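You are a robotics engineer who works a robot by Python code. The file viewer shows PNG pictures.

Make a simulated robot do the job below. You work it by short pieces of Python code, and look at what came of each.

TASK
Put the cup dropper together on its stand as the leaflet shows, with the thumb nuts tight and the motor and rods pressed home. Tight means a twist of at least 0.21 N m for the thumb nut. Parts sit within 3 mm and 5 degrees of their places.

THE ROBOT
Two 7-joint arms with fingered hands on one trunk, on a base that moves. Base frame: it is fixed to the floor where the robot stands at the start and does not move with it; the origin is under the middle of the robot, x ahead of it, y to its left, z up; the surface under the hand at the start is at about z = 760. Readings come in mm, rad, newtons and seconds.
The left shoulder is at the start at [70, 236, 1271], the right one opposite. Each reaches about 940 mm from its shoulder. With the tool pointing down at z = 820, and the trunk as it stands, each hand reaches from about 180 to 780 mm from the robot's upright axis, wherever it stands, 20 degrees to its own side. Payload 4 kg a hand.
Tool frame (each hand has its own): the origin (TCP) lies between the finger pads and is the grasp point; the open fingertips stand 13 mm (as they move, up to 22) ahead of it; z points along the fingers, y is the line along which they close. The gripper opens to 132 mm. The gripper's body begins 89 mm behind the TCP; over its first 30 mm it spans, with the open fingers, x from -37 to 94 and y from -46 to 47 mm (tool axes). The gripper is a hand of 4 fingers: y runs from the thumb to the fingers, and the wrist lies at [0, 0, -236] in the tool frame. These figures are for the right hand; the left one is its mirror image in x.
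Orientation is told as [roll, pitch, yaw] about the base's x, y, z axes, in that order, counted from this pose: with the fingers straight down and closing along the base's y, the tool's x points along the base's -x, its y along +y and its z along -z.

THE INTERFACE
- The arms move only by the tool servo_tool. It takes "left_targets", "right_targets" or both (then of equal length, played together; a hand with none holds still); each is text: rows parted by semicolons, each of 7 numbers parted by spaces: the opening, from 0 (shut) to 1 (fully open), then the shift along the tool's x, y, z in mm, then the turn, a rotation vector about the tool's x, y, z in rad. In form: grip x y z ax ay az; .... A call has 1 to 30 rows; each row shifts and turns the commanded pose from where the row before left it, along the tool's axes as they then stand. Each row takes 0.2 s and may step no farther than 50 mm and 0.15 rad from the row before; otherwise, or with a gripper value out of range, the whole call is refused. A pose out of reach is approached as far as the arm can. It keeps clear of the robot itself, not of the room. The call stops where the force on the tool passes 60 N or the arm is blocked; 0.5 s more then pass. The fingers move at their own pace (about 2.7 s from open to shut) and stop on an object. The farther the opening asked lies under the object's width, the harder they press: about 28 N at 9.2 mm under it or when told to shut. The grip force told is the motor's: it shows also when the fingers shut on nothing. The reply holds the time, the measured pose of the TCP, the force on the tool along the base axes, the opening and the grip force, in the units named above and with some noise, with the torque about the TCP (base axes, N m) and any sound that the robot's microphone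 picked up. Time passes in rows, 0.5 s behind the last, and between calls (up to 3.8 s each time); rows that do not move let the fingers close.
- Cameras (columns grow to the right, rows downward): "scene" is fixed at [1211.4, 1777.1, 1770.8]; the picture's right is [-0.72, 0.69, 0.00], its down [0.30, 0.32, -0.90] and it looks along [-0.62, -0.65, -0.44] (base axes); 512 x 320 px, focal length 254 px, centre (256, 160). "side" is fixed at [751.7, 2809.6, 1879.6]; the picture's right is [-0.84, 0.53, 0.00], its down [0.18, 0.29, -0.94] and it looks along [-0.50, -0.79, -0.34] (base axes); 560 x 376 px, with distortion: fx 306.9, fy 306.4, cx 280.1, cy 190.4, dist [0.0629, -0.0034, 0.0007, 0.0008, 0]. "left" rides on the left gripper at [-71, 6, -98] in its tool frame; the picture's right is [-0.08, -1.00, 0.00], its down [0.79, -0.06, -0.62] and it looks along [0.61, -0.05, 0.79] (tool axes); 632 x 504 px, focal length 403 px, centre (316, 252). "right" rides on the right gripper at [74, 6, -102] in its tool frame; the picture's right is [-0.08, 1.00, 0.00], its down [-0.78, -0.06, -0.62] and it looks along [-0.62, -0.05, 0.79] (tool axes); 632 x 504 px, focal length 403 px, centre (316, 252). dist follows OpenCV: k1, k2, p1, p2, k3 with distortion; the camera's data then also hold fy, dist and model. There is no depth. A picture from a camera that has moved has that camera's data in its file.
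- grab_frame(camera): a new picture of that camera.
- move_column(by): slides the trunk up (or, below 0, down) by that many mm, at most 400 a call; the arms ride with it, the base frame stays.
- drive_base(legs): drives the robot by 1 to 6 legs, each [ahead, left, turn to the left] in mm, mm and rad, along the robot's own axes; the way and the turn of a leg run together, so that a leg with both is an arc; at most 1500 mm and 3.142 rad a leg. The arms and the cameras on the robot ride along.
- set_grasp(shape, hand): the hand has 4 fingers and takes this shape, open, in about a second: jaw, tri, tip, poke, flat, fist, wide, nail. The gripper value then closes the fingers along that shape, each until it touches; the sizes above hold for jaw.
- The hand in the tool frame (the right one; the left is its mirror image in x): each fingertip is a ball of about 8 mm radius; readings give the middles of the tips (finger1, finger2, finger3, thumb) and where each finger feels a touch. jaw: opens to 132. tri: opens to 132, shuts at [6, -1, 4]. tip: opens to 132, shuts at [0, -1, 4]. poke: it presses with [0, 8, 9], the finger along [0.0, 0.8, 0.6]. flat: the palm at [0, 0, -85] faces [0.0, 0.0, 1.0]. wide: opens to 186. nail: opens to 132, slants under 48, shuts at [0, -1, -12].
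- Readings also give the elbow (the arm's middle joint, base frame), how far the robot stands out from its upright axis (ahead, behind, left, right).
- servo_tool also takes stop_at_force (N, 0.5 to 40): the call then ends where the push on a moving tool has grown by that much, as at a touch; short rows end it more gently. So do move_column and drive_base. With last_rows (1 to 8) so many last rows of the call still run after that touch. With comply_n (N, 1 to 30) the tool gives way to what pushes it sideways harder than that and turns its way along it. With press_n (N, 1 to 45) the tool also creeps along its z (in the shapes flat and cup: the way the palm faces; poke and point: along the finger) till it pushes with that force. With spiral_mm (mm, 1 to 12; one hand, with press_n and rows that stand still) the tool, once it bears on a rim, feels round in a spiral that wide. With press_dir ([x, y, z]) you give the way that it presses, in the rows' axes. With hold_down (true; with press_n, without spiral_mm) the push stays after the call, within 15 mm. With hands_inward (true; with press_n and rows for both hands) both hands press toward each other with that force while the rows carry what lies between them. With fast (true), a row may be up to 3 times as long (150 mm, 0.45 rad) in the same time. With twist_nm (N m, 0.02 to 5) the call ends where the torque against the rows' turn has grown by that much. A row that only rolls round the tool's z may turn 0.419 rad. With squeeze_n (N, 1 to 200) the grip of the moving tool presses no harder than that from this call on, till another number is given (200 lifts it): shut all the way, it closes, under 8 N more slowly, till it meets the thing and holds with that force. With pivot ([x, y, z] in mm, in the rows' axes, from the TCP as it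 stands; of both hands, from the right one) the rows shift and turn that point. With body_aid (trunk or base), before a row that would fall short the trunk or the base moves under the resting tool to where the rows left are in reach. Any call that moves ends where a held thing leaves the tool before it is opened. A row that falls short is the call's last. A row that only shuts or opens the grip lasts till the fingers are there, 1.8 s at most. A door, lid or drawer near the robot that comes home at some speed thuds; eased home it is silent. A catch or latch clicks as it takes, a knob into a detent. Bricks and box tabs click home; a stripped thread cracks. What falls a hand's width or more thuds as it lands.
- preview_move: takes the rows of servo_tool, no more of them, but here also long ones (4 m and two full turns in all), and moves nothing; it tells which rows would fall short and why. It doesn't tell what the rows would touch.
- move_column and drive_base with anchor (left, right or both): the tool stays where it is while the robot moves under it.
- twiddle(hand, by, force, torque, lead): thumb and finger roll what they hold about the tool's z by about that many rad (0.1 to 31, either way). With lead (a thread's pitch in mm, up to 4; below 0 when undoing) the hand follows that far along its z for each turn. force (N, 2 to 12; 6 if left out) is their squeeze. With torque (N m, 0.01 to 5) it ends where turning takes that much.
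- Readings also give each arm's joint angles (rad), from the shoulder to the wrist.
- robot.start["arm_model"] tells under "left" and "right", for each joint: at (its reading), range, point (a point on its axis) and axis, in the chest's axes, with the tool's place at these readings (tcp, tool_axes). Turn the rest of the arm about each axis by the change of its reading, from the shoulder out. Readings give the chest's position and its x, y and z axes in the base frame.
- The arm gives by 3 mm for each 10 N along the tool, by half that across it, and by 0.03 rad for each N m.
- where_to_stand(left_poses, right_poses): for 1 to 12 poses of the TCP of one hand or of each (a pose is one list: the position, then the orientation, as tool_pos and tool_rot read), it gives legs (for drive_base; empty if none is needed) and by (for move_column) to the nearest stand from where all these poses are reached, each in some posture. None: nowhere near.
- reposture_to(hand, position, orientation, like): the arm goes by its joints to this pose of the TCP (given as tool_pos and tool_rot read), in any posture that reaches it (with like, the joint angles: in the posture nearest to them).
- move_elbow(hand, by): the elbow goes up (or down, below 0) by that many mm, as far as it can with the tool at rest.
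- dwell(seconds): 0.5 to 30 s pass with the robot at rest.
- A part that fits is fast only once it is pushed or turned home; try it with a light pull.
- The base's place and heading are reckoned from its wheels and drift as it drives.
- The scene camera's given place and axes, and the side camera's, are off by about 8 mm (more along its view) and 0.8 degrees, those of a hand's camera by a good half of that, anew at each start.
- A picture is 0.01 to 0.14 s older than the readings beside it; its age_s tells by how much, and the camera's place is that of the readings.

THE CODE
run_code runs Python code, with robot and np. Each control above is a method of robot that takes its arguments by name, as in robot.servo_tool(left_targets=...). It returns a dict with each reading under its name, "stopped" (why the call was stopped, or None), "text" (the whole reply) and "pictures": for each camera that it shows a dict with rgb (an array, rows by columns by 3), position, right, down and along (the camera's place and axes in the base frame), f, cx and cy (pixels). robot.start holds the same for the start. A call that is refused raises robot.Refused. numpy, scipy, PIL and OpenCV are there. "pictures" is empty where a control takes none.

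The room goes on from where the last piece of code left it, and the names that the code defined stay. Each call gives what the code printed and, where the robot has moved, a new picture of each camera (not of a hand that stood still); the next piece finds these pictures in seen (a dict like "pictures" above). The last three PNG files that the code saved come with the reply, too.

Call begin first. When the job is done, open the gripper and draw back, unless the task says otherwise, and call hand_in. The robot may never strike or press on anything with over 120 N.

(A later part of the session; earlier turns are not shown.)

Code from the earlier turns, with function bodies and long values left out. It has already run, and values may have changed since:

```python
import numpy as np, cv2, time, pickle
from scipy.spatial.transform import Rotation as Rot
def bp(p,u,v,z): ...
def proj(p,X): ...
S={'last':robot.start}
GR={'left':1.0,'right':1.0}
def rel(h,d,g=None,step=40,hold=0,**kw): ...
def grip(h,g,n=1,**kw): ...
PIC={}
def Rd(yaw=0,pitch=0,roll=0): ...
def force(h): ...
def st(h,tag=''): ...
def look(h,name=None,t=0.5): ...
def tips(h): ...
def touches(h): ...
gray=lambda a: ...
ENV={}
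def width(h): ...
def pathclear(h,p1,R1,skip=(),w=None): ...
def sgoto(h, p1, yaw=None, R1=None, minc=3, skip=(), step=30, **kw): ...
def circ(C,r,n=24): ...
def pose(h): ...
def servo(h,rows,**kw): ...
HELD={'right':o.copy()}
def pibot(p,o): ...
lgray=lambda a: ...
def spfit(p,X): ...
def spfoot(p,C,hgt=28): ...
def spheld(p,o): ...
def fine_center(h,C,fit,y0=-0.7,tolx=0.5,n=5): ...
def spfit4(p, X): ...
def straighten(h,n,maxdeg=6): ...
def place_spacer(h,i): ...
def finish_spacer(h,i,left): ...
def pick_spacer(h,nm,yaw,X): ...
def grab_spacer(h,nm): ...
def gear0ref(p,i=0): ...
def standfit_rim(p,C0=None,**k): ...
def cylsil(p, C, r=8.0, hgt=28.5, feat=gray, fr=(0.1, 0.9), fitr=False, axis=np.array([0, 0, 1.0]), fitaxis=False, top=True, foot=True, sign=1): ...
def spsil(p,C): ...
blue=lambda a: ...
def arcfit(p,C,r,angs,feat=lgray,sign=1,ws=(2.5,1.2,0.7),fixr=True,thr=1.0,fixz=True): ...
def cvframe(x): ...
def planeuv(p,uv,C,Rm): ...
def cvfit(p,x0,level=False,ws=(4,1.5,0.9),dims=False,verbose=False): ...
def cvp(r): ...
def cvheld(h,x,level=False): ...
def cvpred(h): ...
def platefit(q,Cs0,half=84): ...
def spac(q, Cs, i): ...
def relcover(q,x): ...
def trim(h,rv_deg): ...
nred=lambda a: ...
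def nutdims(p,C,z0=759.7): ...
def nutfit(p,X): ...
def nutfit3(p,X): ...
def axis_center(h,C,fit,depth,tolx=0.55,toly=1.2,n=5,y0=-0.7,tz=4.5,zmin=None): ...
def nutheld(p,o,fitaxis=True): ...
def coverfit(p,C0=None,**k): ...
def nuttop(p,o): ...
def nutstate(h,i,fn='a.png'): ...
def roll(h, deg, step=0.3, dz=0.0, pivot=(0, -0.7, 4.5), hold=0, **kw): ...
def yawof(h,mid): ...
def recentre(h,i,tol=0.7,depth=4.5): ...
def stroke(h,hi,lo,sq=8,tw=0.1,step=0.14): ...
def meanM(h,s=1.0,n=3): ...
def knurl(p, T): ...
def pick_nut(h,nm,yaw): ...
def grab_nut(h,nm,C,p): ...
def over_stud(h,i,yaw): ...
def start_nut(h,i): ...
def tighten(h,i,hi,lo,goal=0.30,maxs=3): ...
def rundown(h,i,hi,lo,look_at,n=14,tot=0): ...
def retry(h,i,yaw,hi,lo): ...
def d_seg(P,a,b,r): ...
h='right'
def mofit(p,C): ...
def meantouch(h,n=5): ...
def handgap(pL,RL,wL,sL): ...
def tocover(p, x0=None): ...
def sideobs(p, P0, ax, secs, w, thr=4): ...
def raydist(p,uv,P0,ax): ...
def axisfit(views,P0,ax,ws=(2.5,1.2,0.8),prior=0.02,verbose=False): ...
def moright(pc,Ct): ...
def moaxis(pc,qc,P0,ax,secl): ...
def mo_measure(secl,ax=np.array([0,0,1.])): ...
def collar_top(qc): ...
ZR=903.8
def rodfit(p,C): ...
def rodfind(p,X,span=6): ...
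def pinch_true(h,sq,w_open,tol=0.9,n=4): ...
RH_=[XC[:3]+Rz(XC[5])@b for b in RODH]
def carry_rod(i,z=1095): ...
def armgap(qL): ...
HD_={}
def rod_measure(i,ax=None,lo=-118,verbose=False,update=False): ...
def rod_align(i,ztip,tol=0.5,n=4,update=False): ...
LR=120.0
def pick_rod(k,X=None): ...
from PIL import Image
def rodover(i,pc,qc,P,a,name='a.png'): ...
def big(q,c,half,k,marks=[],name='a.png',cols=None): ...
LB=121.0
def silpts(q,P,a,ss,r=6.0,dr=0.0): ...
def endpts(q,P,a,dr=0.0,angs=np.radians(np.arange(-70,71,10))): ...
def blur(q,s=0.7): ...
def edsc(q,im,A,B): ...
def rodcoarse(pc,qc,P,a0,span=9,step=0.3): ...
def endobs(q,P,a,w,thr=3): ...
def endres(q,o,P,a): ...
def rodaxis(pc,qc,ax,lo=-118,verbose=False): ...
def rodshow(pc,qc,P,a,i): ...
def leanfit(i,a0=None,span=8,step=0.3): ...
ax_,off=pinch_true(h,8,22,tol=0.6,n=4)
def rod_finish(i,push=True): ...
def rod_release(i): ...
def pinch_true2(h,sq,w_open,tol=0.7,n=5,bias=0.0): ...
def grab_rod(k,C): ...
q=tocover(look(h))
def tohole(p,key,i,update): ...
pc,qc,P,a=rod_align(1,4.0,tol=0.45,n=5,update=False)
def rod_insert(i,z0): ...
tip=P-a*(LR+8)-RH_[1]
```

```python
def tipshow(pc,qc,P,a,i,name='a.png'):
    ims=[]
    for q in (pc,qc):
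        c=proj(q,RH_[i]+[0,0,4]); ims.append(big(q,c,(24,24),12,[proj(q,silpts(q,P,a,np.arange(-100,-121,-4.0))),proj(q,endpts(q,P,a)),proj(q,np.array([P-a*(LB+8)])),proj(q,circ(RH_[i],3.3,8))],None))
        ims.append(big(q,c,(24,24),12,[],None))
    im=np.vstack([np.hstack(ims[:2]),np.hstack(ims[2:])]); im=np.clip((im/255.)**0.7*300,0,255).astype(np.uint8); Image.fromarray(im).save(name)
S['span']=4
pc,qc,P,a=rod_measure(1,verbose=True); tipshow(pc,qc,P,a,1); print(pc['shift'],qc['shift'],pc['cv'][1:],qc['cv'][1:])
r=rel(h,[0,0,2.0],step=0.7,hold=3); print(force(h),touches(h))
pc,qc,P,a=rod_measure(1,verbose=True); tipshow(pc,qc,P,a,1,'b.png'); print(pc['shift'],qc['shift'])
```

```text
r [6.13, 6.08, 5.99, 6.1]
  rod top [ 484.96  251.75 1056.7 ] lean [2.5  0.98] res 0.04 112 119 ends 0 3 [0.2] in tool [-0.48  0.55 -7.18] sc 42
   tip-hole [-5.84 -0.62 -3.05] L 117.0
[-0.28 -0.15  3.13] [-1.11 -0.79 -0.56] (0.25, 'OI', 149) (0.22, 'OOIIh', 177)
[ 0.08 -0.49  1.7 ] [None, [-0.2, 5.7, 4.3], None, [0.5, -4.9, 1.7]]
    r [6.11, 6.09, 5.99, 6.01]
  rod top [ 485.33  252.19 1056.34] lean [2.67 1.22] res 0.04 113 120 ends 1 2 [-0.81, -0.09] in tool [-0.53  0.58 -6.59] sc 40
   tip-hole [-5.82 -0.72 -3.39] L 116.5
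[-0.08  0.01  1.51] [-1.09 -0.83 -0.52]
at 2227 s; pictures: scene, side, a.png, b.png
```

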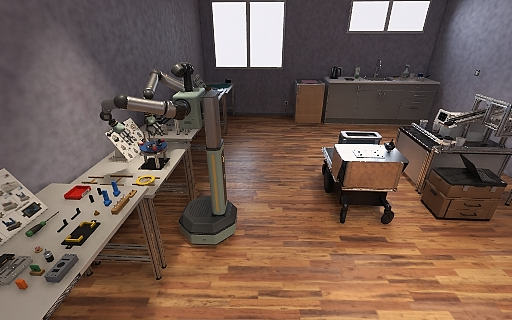

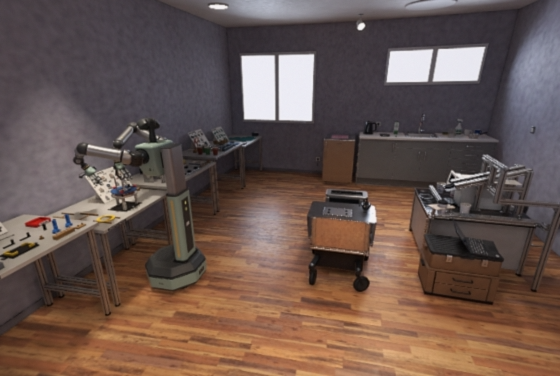

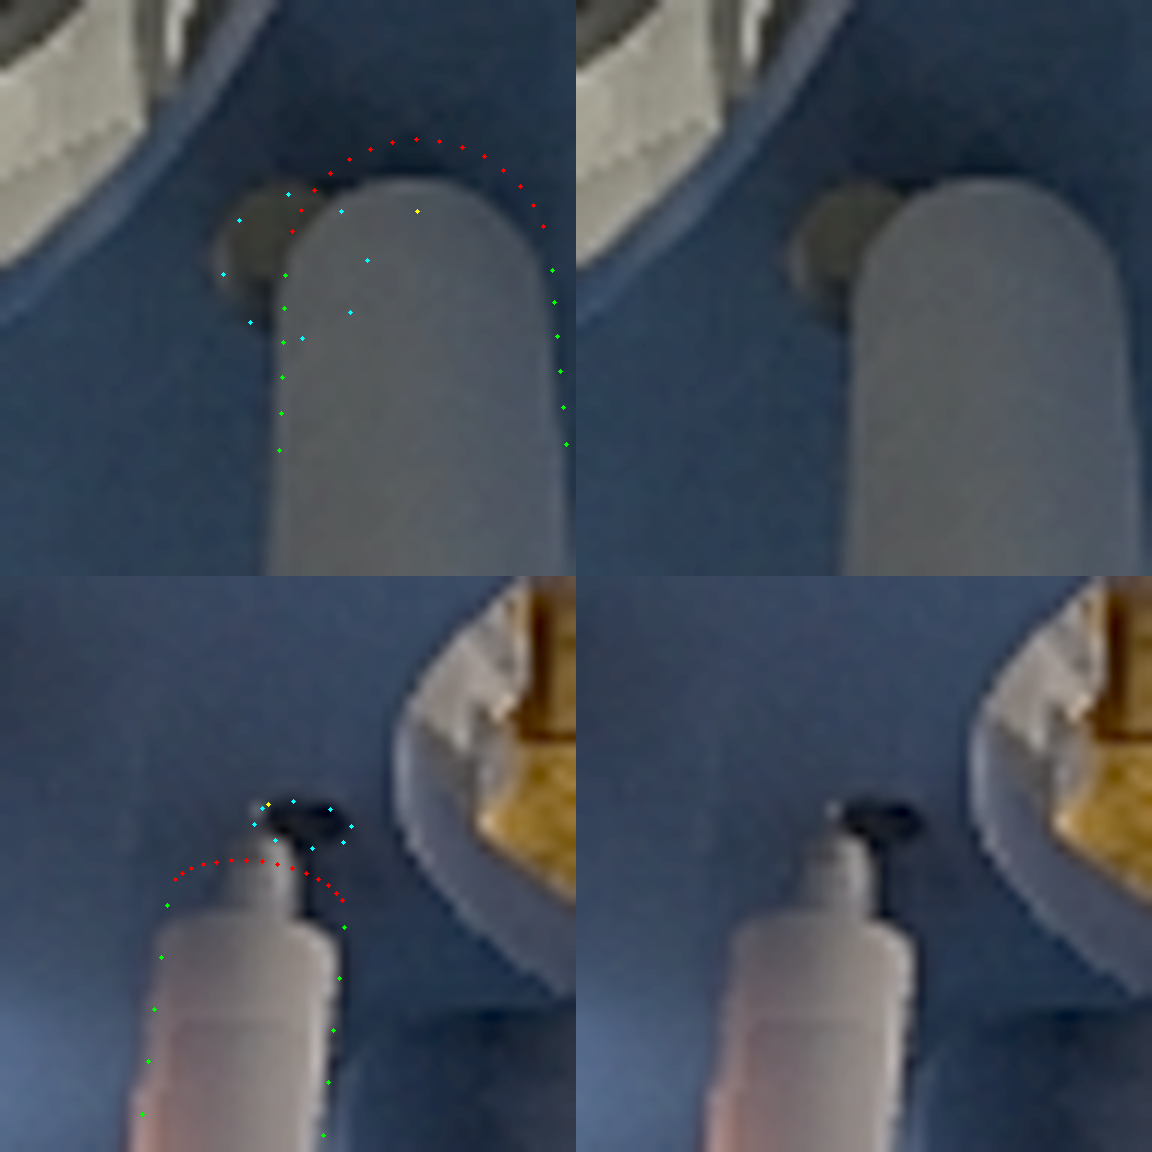

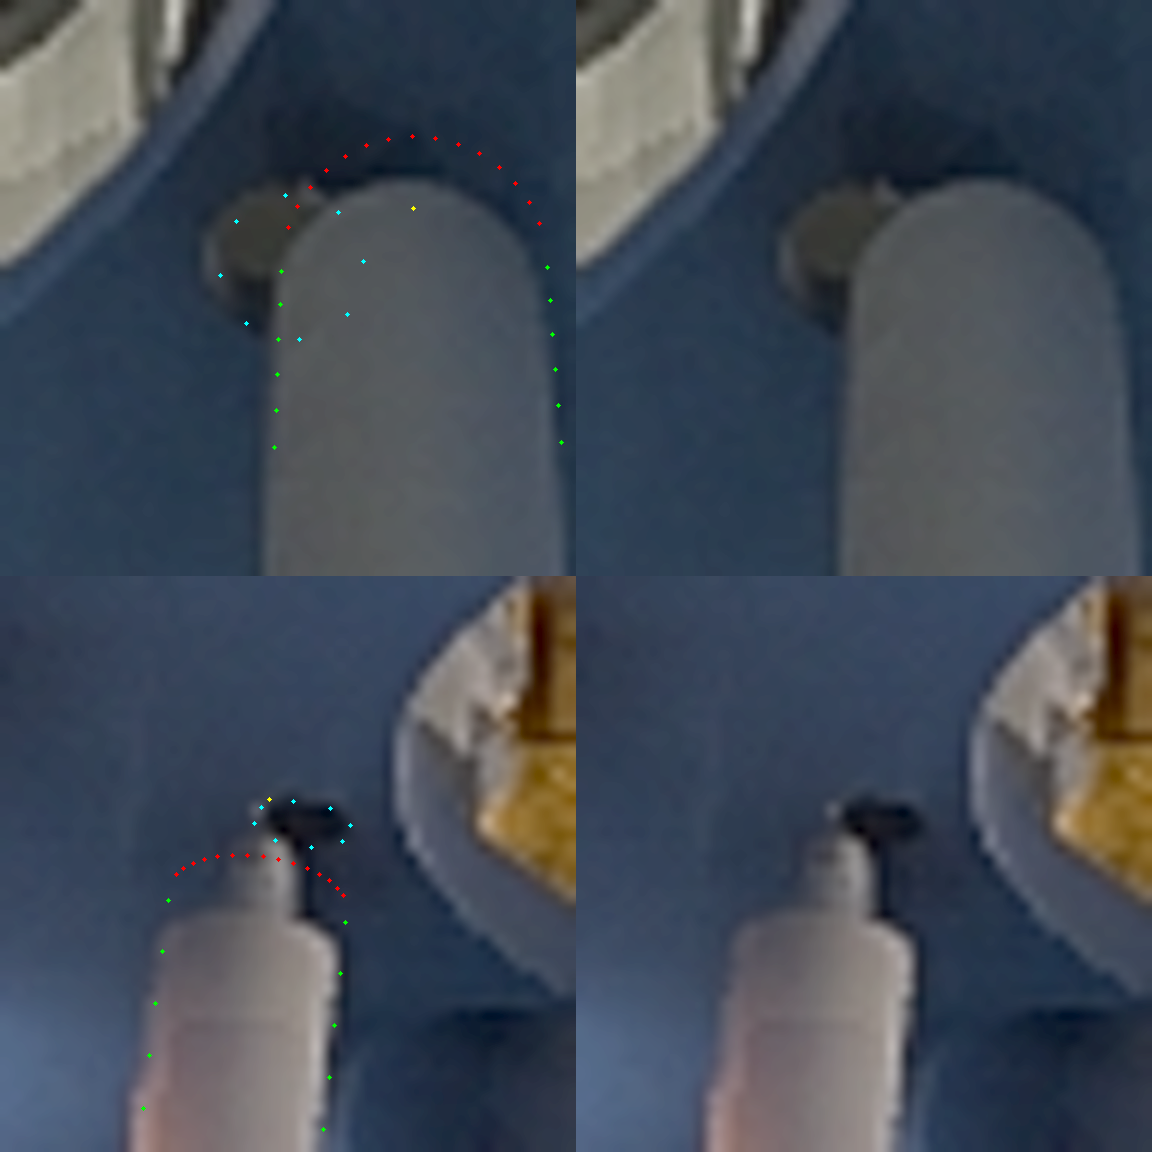

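```python
r=rel(h,[0,0,7.0],step=1.5,hold=2); print(force(h),touches(h),width(h))
grip(h,0.0,5,squeeze_n=10); print(force(h),touches(h),width(h))
HELD[h]=np.array([0.,0.8,-10.]); S['span']=4
for k in range(3):
    pc,qc,P,a=rod_measure(1,np.array([0.03,0.01,1.]) if k==0 else None,verbose=True); print(width(h),tips(h)[[1,3]].ravel()); grip(h,0.0,5)
tipshow(pc,qc,P,a,1)
```

```text
[ 0.23 -0.91 -0.9 ] [None, [0.0, 5.9, 3.3], None, [-0.2, -5.0, 3.0]] 6.0
[-1.06  0.05  0.2 ] [None, [-0.1, 6.0, 3.6], None, [-0.1, -4.7, 3.6]] 4.9
    r [6.23, 6.35, 6.5, 6.08]
  rod top [ 483.75  250.55 1067.03] lean [-2.47 -3.21] res 0.07 42 91 ends 5 0 [0.14] in tool [  0.14   2.37 -10.71] sc 18
   tip-hole [4.08 7.53 7.46] L 120.8
4.9 [-0.2  8.6  3.5 -0.6 -9.2  1.7]
    r [6.02, 6.06, 6.01, 6.09]
  rod top [ 483.64  250.6  1066.84] lean [-3.07  0.22] res 0.04 110 117 ends 10 13 [-0.23, 0.18] in tool [  0.12   2.47 -10.54] sc 42
   tip-hole [ 5.3  -0.09  7.13] L 121.3
4.9 [-0.2  8.6  3.5 -0.6 -9.2  1.7]
    r [6.02, 6.08, 6.01, 6.09]
  rod top [ 483.64  250.64 1066.84] lean [-3.06  0.22] res 0.04 110 117 ends 10 13 [-0.15, 0.11] in tool [  0.04   2.47 -10.5 ] sc 43
   tip-hole [ 5.29 -0.05  7.13] L 121.3
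4.9 [-0.2  8.6  3.5 -0.6 -9.2  1.7]
at 2236 s; pictures: scene, right, side, a.png
```

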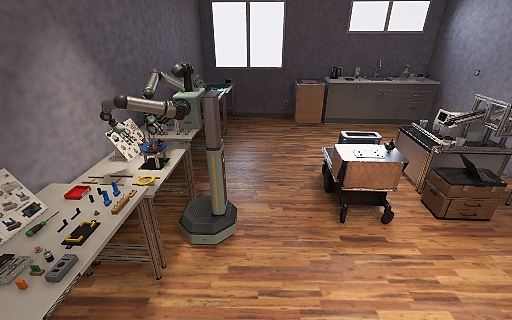

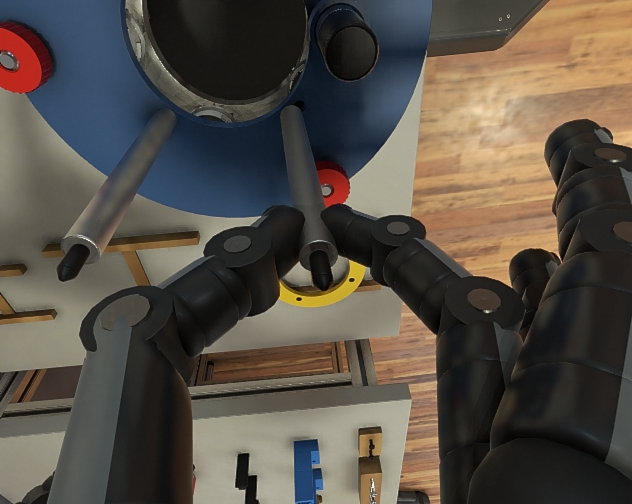

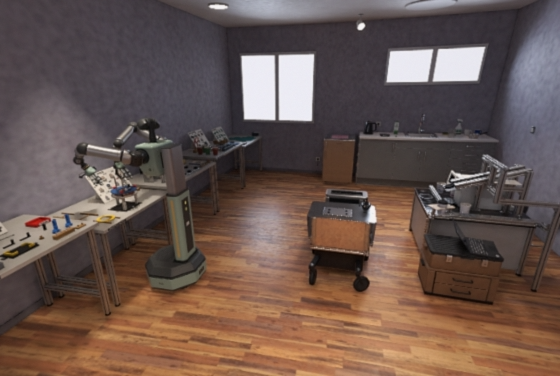

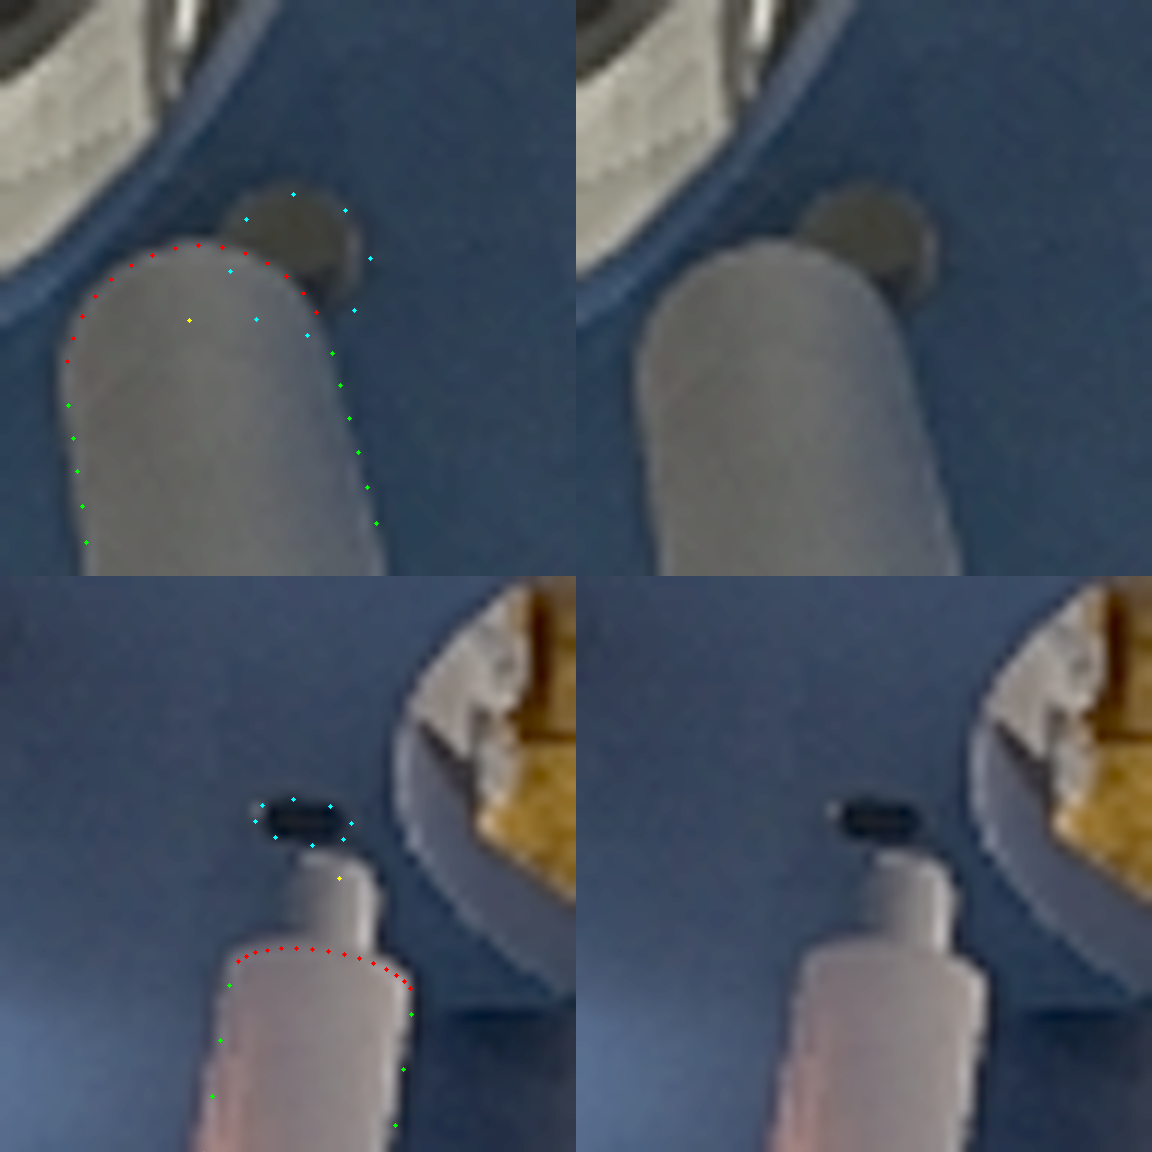

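```python
S['span']=5.1
def rod_dip(i,plan,tol=0.7,nmax=10):
    k=0
    for it in range(nmax):
        pc,qc,P,a=rod_measure(i); tip=P-a*(LB+8)-RH_[i]; F=force(h); print('   F',F,'w',width(h))
        if F[2]>2.2 or S['robs'][2].shape[0]<6: print('check'); break
        e=np.hypot(*tip[:2])
        if e<(tol if tip[2]>0 else 1.6) and tip[2]<plan[k]+1.0:
            k+=1
            if k==len(plan): break
        dz=plan[k]-tip[2] if (e<1.2 or plan[k]>2 or tip[2]<-0.5) else max(0,2.5-tip[2])
        d=np.r_[-tip[:2]*0.85 if tip[2]>0 else [0,0],dz]
        r=rel(h,d,step=1.0,hold=2)
        if r['stopped']: break
    return pc,qc,P,a
pc,qc,P,a=rod_dip(1,[2.5,-3.5]); tipshow(pc,qc,P,a,1); st(h); print(touches(h))
```

```text
rod top [ 483.64  250.73 1066.8 ] lean [-3.06  0.21] res 0.04 108 117 ends 10 13 [-0.04, 0.05] in tool [ -0.03   2.48 -10.48] sc 44
   tip-hole [5.28 0.07 7.08] L 121.2
   F [ 0.72 -0.55 -1.1 ] w 4.9
  rod top [ 479.36  250.66 1062.94] lean [-3.07  0.33] res 0.04 115 117 ends 10 13 [0.1, -0.01] in tool [ -0.12   2.5  -10.46] sc 42
   tip-hole [ 1.02 -0.27  3.23] L 121.0
   F [-0.14 -0.    0.8 ] w 4.9
  rod top [ 478.66  250.55 1064.38] lean [-3.06  0.23] res 0.04 114 116 ends 10 12 [0.07, 0.1] in tool [  0.05   2.5  -10.71] sc 41
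   tip-hole [ 0.29 -0.15  4.67] L 120.9
   F [0.69 1.   0.1 ] w 4.9
  rod top [ 477.87  250.52 1063.55] lean [-3.06  0.24] res 0.04 115 117 ends 10 13 [0.06, 0.09] in tool [  0.08   2.51 -10.7 ] sc 42
   tip-hole [-0.49 -0.2   3.83] L 121.0
   F [-0.35 -0.36 -1.4 ] w 4.9
  rod top [ 478.9   250.97 1055.83] lean [-2.83  0.31] res 0.04 112 116 ends 10 13 [0.03, 0.01] in tool [ 0.06  2.44 -9.66] sc 43
   tip-hole [ 0.03  0.09 -3.91] L 121.0
   F [ 0.15 -0.42 -0.2 ] w 4.9
 r t 2246.3 p [ 479.9  251.8 1044.2] rpy(deg) [ 3.6 -0.4 90.1] F [ 0.2 -0.4 -0.2] M [-0.01 -0.    0.  ] w 4.9 ff 10.2 stop None
[None, [0.6, 5.9, 4.3], None, [-0.3, -4.9, 3.1]]
at 2246 s; pictures: scene, right, side, a.png
```

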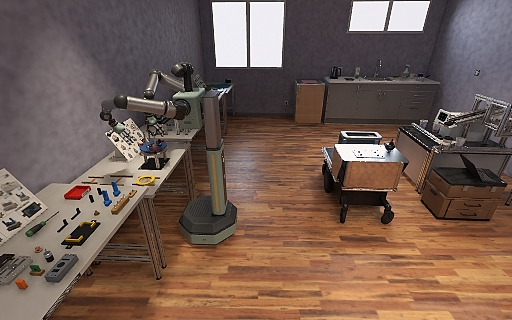

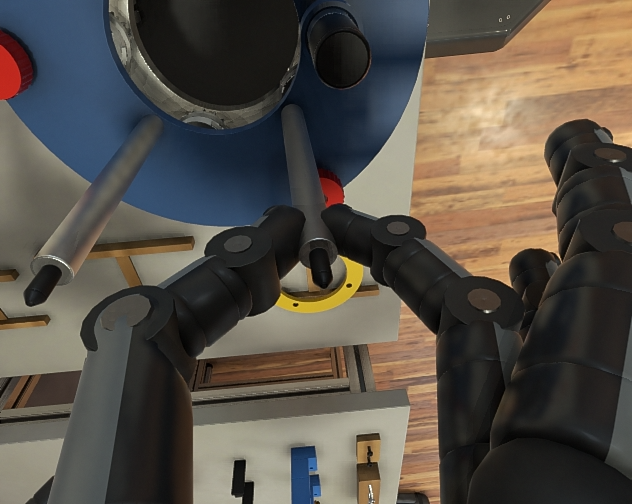

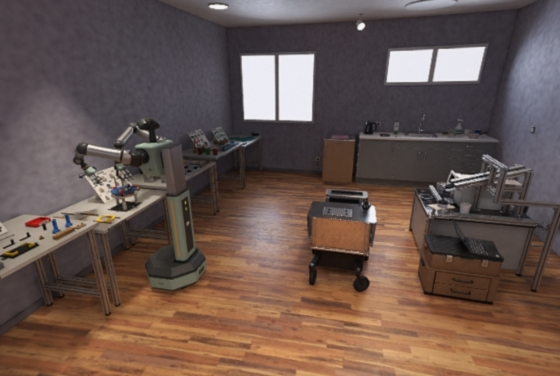

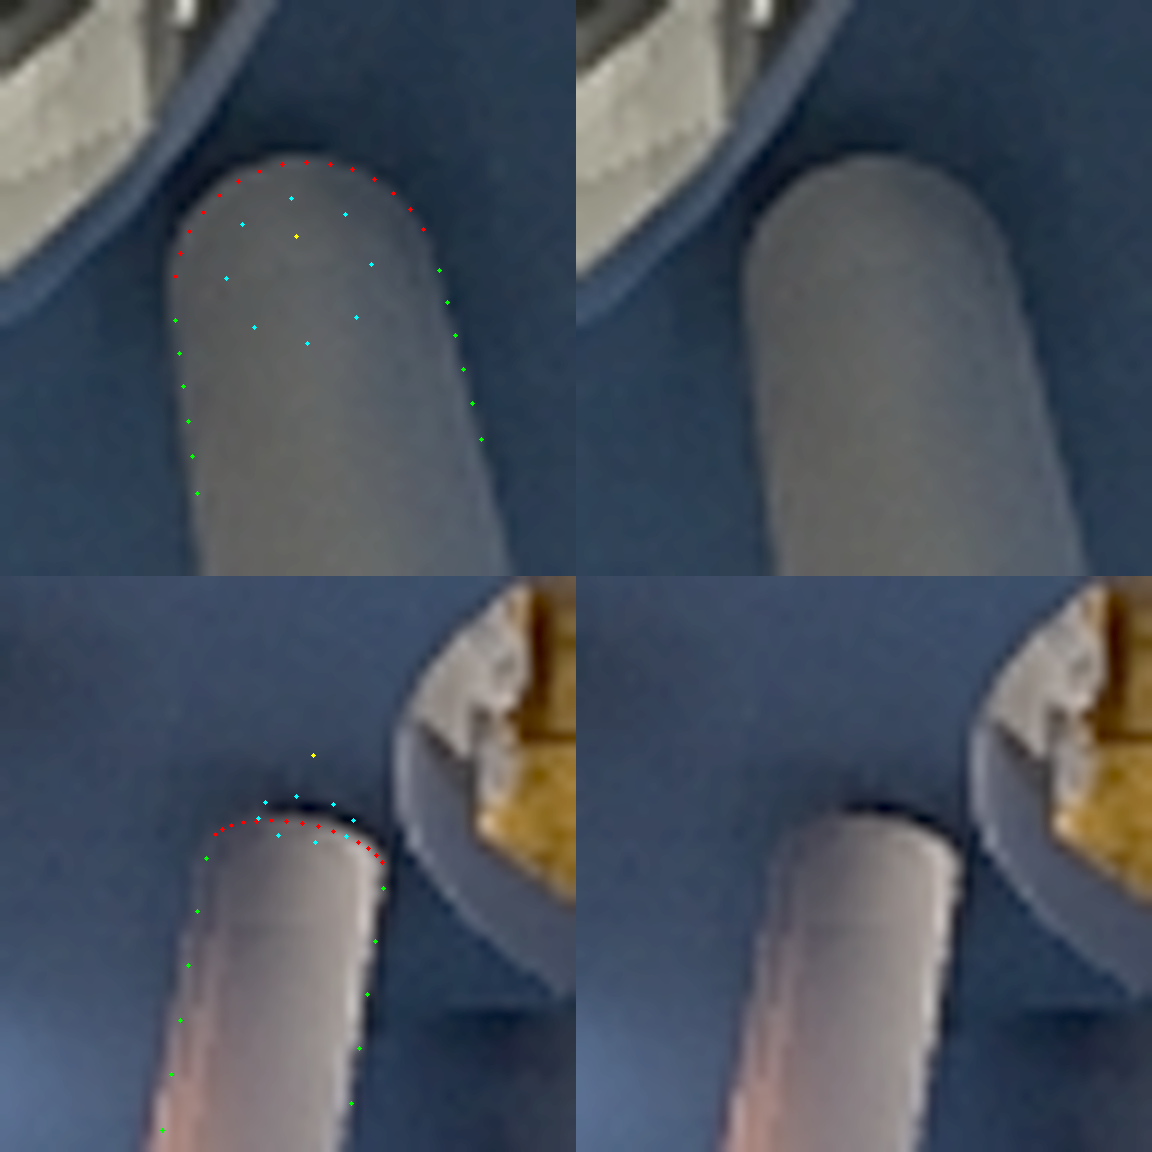

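```python
def rod_press(i,P,a,pre=1.8):
    rel(h,[0,0,-pre],step=0.6,hold=2); print(force(h),touches(h),width(h))
    d=-a[:2]*108; n=max(1,int(np.hypot(*d)/3+0.99))
    for k in range(n):
        r=rel(h,[d[0]/n,d[1]/n,0],step=0.8,stop_at_force=2.5,hold=2); print(force(h),touches(h),width(h),r['stopped'])
        if r['stopped']: return False
    for k in range(14):
        r=rel(h,[0,0,-0.5],step=0.5,hold=3); F=force(h); tc=touches(h); print(k,pose(h)[0],F,tc and (tc[1],tc[3]),width(h),r['stopped'])
        if 'snap' in r['text']: return True
        if r['stopped'] or F[2]>6.5: break
        if tc is None or tc[1] is None or tc[3] is None or abs(tc[1][0]+tc[3][0])/2>2: break
    return False
ok=rod_press(1,P,a); print(ok)
p,q,P2,a2=leanfit(1,np.array([0,0,1.]),span=3); rodshow(p,q,P2,a2,1)
```

```text
[-0.    0.14  1.2 ] [None, [0.2, 6.8, 3.8], None, [-0.2, -5.8, 2.6]] 5.0
[-0.2  -0.78  0.  ] [None, [0.2, 5.5, 4.1], None, [0.3, -4.6, 3.0]] 5.0 None
[-0.82 -1.43  0.  ] [None, [-0.3, 6.3, 4.1], None, [-0.4, -5.3, 3.4]] 4.8 None
0 [ 484.71  251.85 1041.86] [ 0.84  0.3  -0.1 ] ([-0.4, 6.4, 3.6], [-0.8, -5.2, 3.1]) 4.8 None
1 [ 484.39  251.72 1041.48] [ 0.14 -0.14  1.9 ] ([0.2, 5.8, 4.0], [0.2, -5.2, 2.8]) 4.8 None
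2 [ 484.39  251.72 1040.98] [-0.71 -0.01  2.3 ] ([0.4, 5.5, 4.3], [0.8, -4.7, 2.3]) 4.8 None
  [msg] heard: snap
3 [ 484.62  251.79 1040.91] [-0.42 -0.43  4.4 ] ([0.5, 6.1, 3.4], [0.2, -5.5, 2.8]) 5.3 None
True
  lean [-0.45 -0.05] sc 52 top [ 484.22  250.08 1054.39] [ 483.87  249.51 1054.39] (np.float64(0.03), 37, np.float64(5.95)) tool [  0.81   1.82 -10.69]
at 2255 s; pictures: scene, right, side, a.png
```

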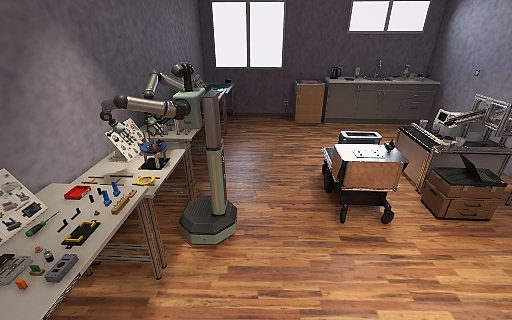

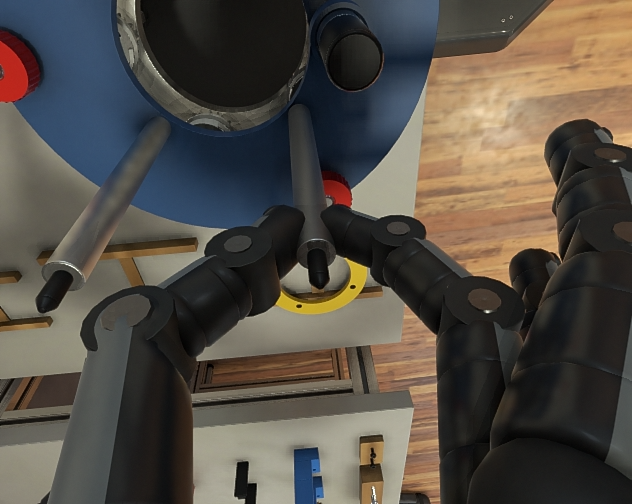

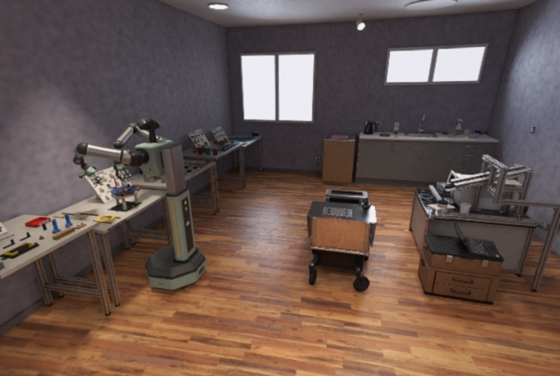

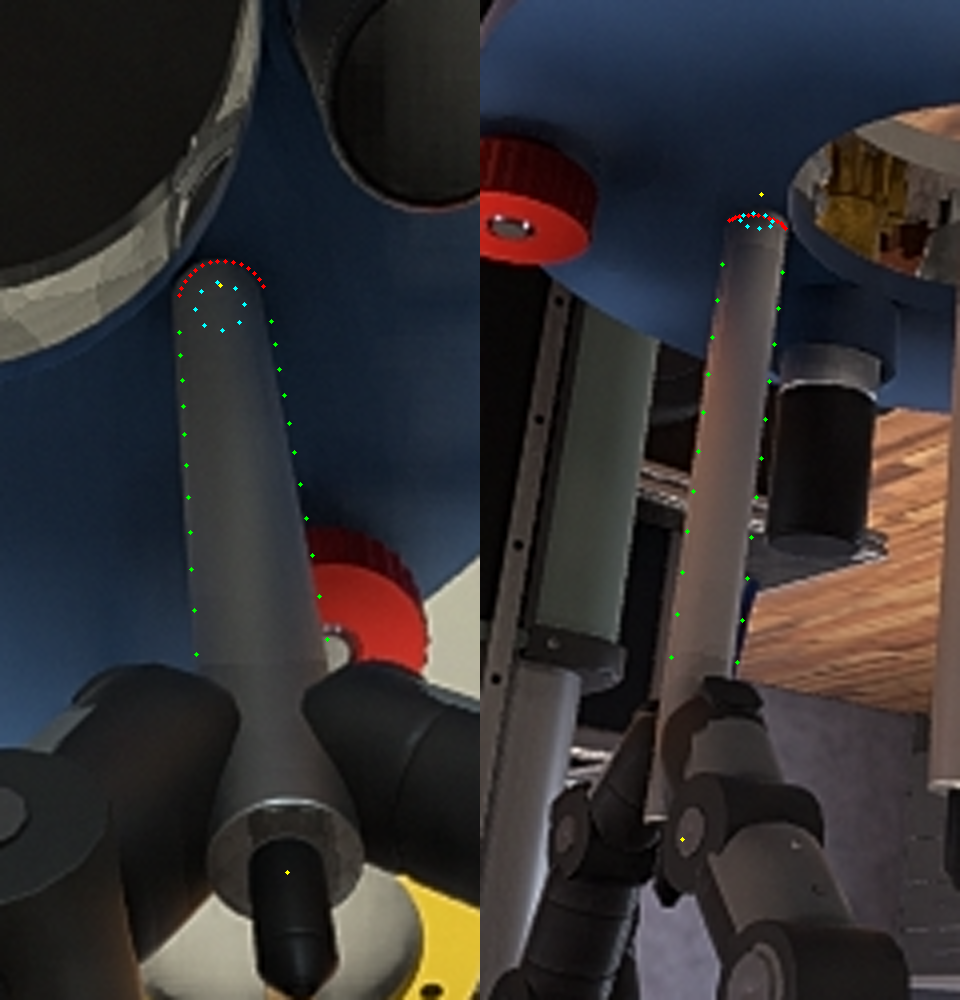

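```python
def rod_pull(i):
    for k in range(10):
        rel(h,[0,0,0.7],step=0.7,hold=3); F=np.mean([force(h)],0)
        if F[2]<-2.5: break
    print('  pull',F,k,touches(h),width(h)); ok=F[2]<-2.0
    rel(h,[0,0,-0.8],step=0.4,hold=1); return ok
ok=rod_pull(1); print(ok)
if ok:
    rod_release(1); st(h)
    sgoto(h,[500,100,1125],90,step=25); sgoto(h,[600,60,1125],90,step=30); sgoto(h,[728,-68,1020],90,step=30); sgoto(h,[728,-68,960],90,step=15); p=look(h); PIC['r1e']=p
```

```text
pull [ 1.07 -0.47 -3.  ] 4 [None, [0.2, 5.8, 4.4], None, [-0.3, -6.7, 3.2]] 3.4
True
  opened [ 0.91  0.51 -0.3 ]
  lean [ 0.15 -0.25] sc 57 top [ 485.52  249.65 1054.39] [ 485.33  249.09 1054.39] (np.float64(0.11), 37, np.float64(5.83)) tool [ 0.89  0.07 -9.99]
 r t 2266.6 p [ 484.7  250.8 1125.1] rpy(deg) [-0.1  0.2 90.1] F [ 0.3 -0.1  0.5] M [-0.01 -0.01 -0.04] w 24.0 ff 0.0 stop None
at 2275 s; pictures: scene, right, side, a.png
```

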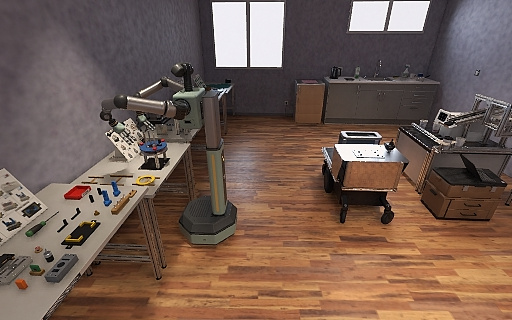

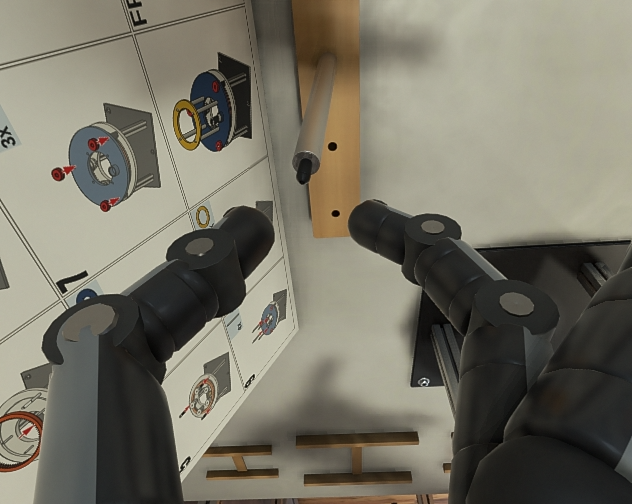

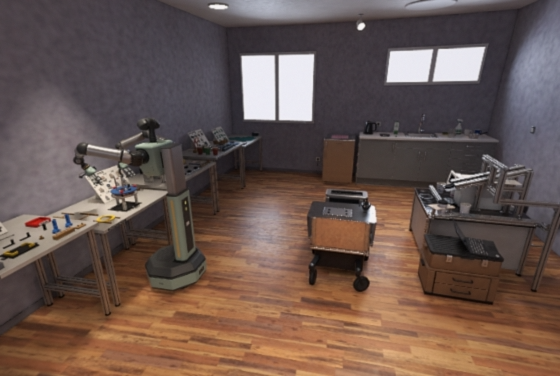

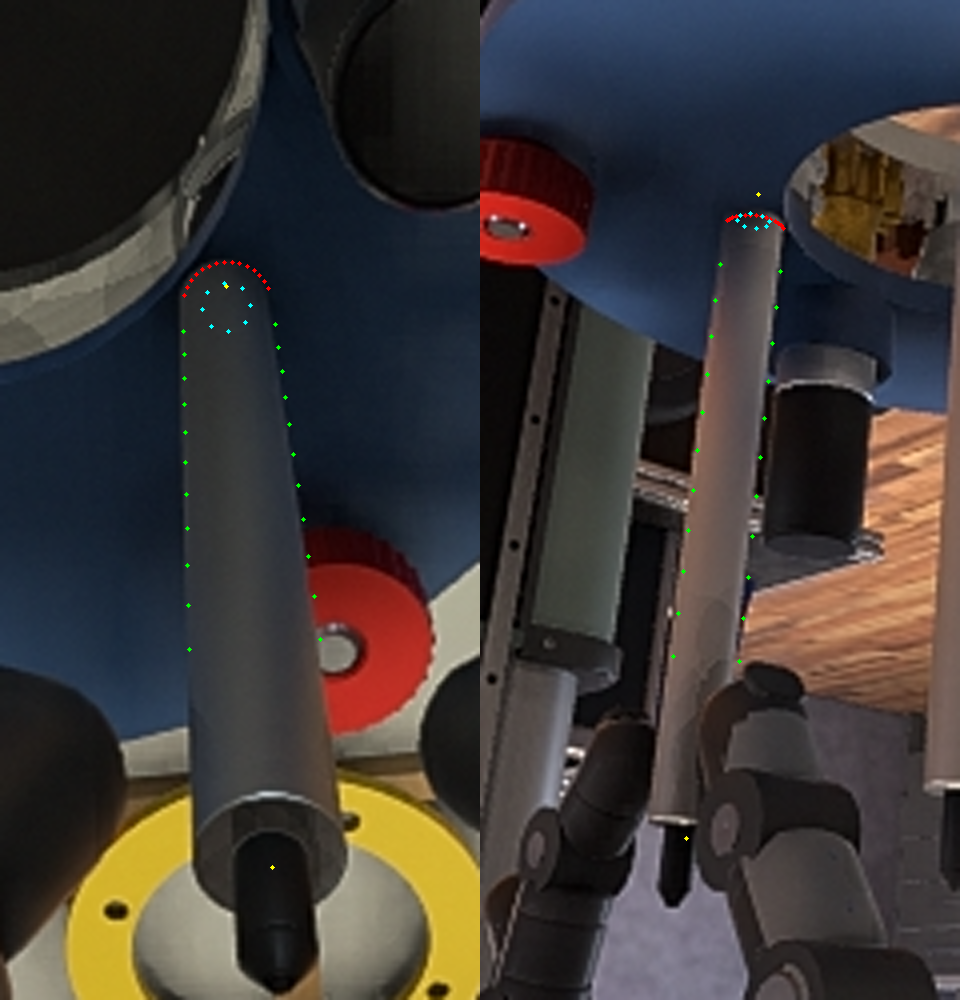

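```python
for k in ('r1c','r1d','r1e'):
    print(k,rodfind(PIC[k],np.array([731,-69,ZR]),7))
C,e=rodfind(p,np.array([731,-69,ZR]),7)
B1=np.array([721.,-78.8,ZR-LB]); a1=(C-B1)/np.linalg.norm(C-B1); print(np.degrees(a1[:2]))
big(p,proj(p,C-40*a1),(60,90),5,[proj(p,silpts(p,C,a1,np.arange(-5,-120,-8.))),proj(p,endpts(p,C,a1)),proj(p,circ(C,3,8))])
print([ (k,v[1:]) for k,v in ENV.items() if k in('leaflet','wall','rack')])
print(pathclear(h,C-12*a1+[0.7,0,4.5],Rd(np.pi/2),('rod1',)))
```

```text
r1c (array([730.49, -67.87, 903.8 ]), (np.float64(0.12), 35, np.float64(6.37)))
r1d (array([730.91, -65.33, 903.8 ]), (np.float64(0.09), 31, np.float64(5.7)))
r1e (array([732.56, -65.46, 903.8 ]), (np.float64(0.1), 37, np.float64(5.93)))
[5.42 6.25]
[('leaflet', ((778, 760), (922, 1024), -225, 196)), ('wall', ((1060, -2000, 0), (1200, 2000, 3000))), ('rack', ((700, -222, 760), (742, 61, 786)))]
(69.6, 'leaflet')
at 2275 s; pictures: a.png
```

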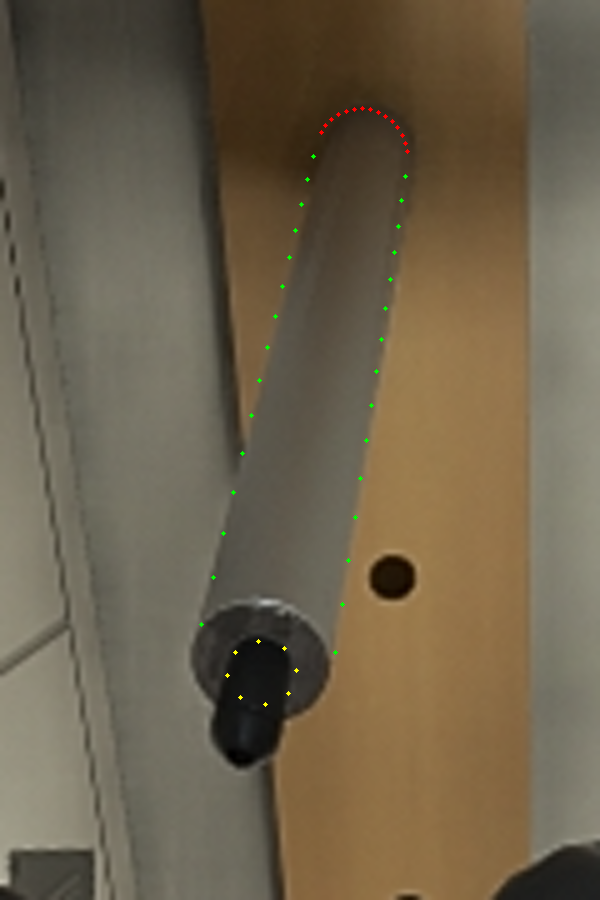

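```python
rv=np.cross([0,0,1.],a1); rv=rv/np.linalg.norm(rv)*np.arccos(a1[2]); R1=Rot.from_rotvec(rv).as_matrix()@Rd(np.pi/2)
ENV['rod1']=(ENV['rod1'][0],(721,-78.8,786),C+15*a1,7)
grip(h,28/132,2)
sgoto(h,C+a1*42,R1=R1,step=10)
def lean_center(C,zt,n=4,tol=0.6):
    for it in range(n+1):
        p=look(h); C,e=rodfind(p,C,3); t,R=p['tool']; o=R.T@(C-t); d=o-[-1.0,-0.5,zt]; print('  C',C,'in tool',o,e)
        if (abs(d[0])<tol and abs(d[1])<1.2 and abs(d[2])<1.5) or it==n: break
        rel(h,R@(d*[0.85,0.85,1]),step=3,stop_at_force=2)
    return p,C
p,C=lean_center(C,20,n=2,tol=1.0); p,C=lean_center(C,-8.0); st(h)
```

```text
C [732.38 -65.2  903.8 ] in tool [ 0.01  0.79 41.42] (np.float64(0.08), 37, np.float64(5.96))
  C [732.78 -65.38 903.8 ] in tool [-0.62 -0.5  20.12] (np.float64(0.08), 37, np.float64(6.27))
  C [732.68 -65.4  903.8 ] in tool [-0.6  -0.39 20.13] (np.float64(0.07), 37, np.float64(6.27))
  C [733.1  -64.65 903.8 ] in tool [-1.75 -1.31 -8.18] (np.float64(0.06), 37, np.float64(6.03))
  C [733.07 -64.48 903.8 ] in tool [-1.49 -0.94 -7.99] (np.float64(0.04), 37, np.float64(6.09))
 r t 2283.3 p [731.4 -66.8 896.1] rpy(deg) [ 5.4  6.3 90.6] F [ 0.5 -0.1  0.4] M [ 0.02 -0.03  0.03] w 27.7 ff 0.2 stop None
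at 2283 s; pictures: scene, right, side
```

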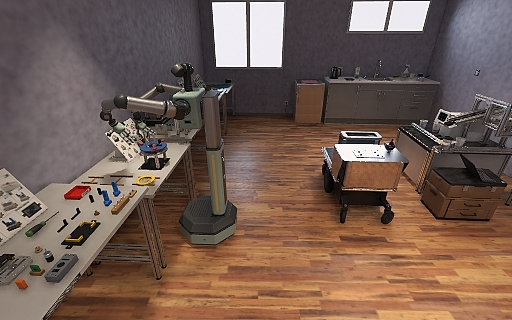

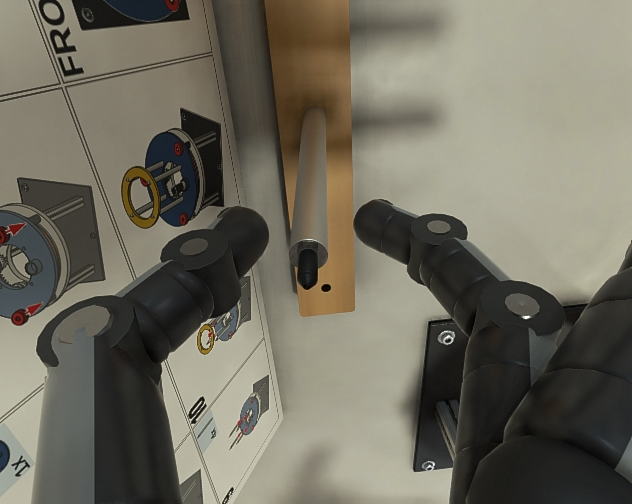

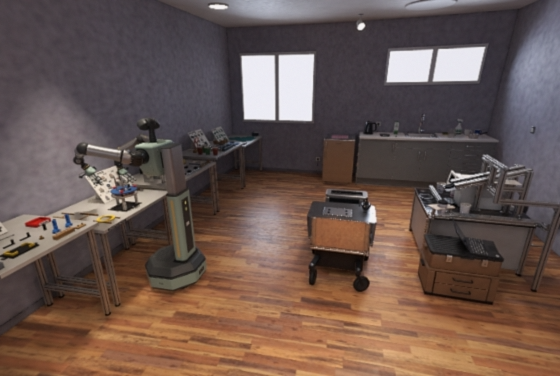

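```python
ax_,off=pinch_true2(h,10,22,tol=0.8); st(h)
if abs(ax_)<1.0:
    t,R=pose(h); piv=R.T@(B1-t); rvv=R.T@(-rv); k=10
    r=servo(h,[[GR[h],0,0,0,*(rvv/k)]]*k+[[GR[h],0,0,0,0,0,0]]*2,pivot=list(map(float,piv)),stop_at_force=3); st(h); print(touches(h))
```

```text
axis x 0.9 off 0.8 [1.0, 5.3, 5.0] [0.9, -6.9, 3.2] [-0.4, 10.8, 4.0] [0.8, -13.8, 2.3] [0.05 0.78 0.  ]
Traceback (most recent call last):
  File "code246", line 1, in <module>
    ax_,off=pinch_true2(h,10,22,tol=0.8); st(h)
            ~~~~~~~~~~~^^^^^^^^^^^^^^^^^
  File "code235", line 4, in pinch_true2
    grip(h,0.0,4,squeeze_n=sq); (t1,t2),(b1,b2)=meantouch(h,5); bx=(b1[0]+b2[0])/2
                                                ~~~~~~~~~^^^^^
  File "code195", line 5, in meantouch
    upd(robot.dwell(seconds=0.5)); tc=touches(h); T_.append([tc[1],tc[3]]); P_.append(tips(h)[[1,3]])
                                                             ~~^^^
TypeError: 'NoneType' object is not subscriptable
at 2293 s; pictures: scene, right, side
```

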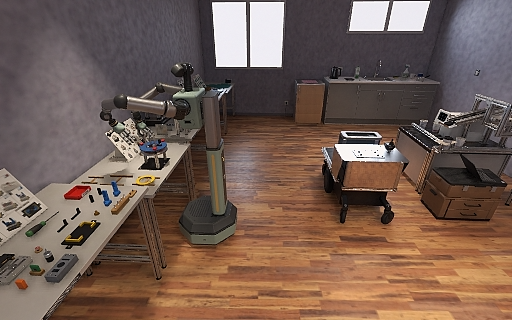

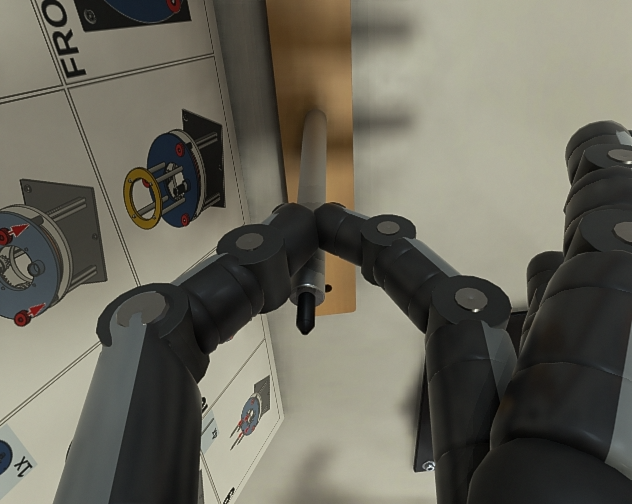

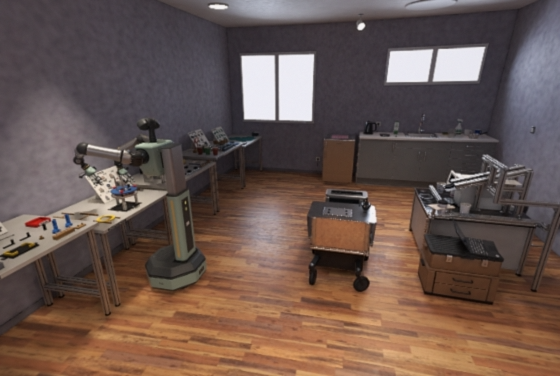

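```python
st(h); print(tips(h),touches(h))
p=look(h); PIC['r1f']=p
def basefit(p,B,a0,span=6,step=0.3,ss=np.arange(-3,-120,-3.0)):
    ip=blur(p); c=a0[:2]/a0[2]
    for sp,stp in ((span,step),(0.4,0.05)):
        best=[]
        for gx in c[0]+np.radians(np.arange(-sp,sp+.001,stp)):
            for gy in c[1]+np.radians(np.arange(-sp,sp+.001,stp)):
                a=np.r_[gx,gy,1]; a/=np.linalg.norm(a); P=B+a*LB
                best.append((edsc(p,ip,silpts(p,P,a,ss,dr=0.6),silpts(p,P,a,ss,dr=-0.6)),gx,gy))
        best=np.array(best); b=best[best[:,0].argmax()]; c=b[1:]
    a=np.r_[c,1]; a/=np.linalg.norm(a); return B+a*LB,a,b[0]
big(p,(315,230),(70,130),4,[])
for zz in (900,902,904,906):
    print(zz,bp(p,np.array([306.5,334.]),zz+14), bp(p,np.array([307.5,295.]),zz))
```

```text
r t 2293.4 p [731.6 -67.5 895.7] rpy(deg) [ 5.4  6.3 90.6] F [-0.7  0.4  0.4] M [0. 0. 0.] w 0.0 ff 10.1 stop None
[[ 23.2  83.4   2.1]
 [  0.1   6.    5.5]
 [-22.4  83.1   1.3]
 [  0.1  -5.4   2.9]] None
Traceback (most recent call last):
  File "code247", line 15, in <module>
    print(zz,bp(p,np.array([306.5,334.]),zz+14), bp(p,np.array([307.5,295.]),zz))
             ~~^^^^^^^^^^^^^^^^^^^^^^^^^^^^^^^^
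TypeError: bp() missing 1 required positional argument: 'z'
at 2294 s; pictures: scene, side, a.png
```

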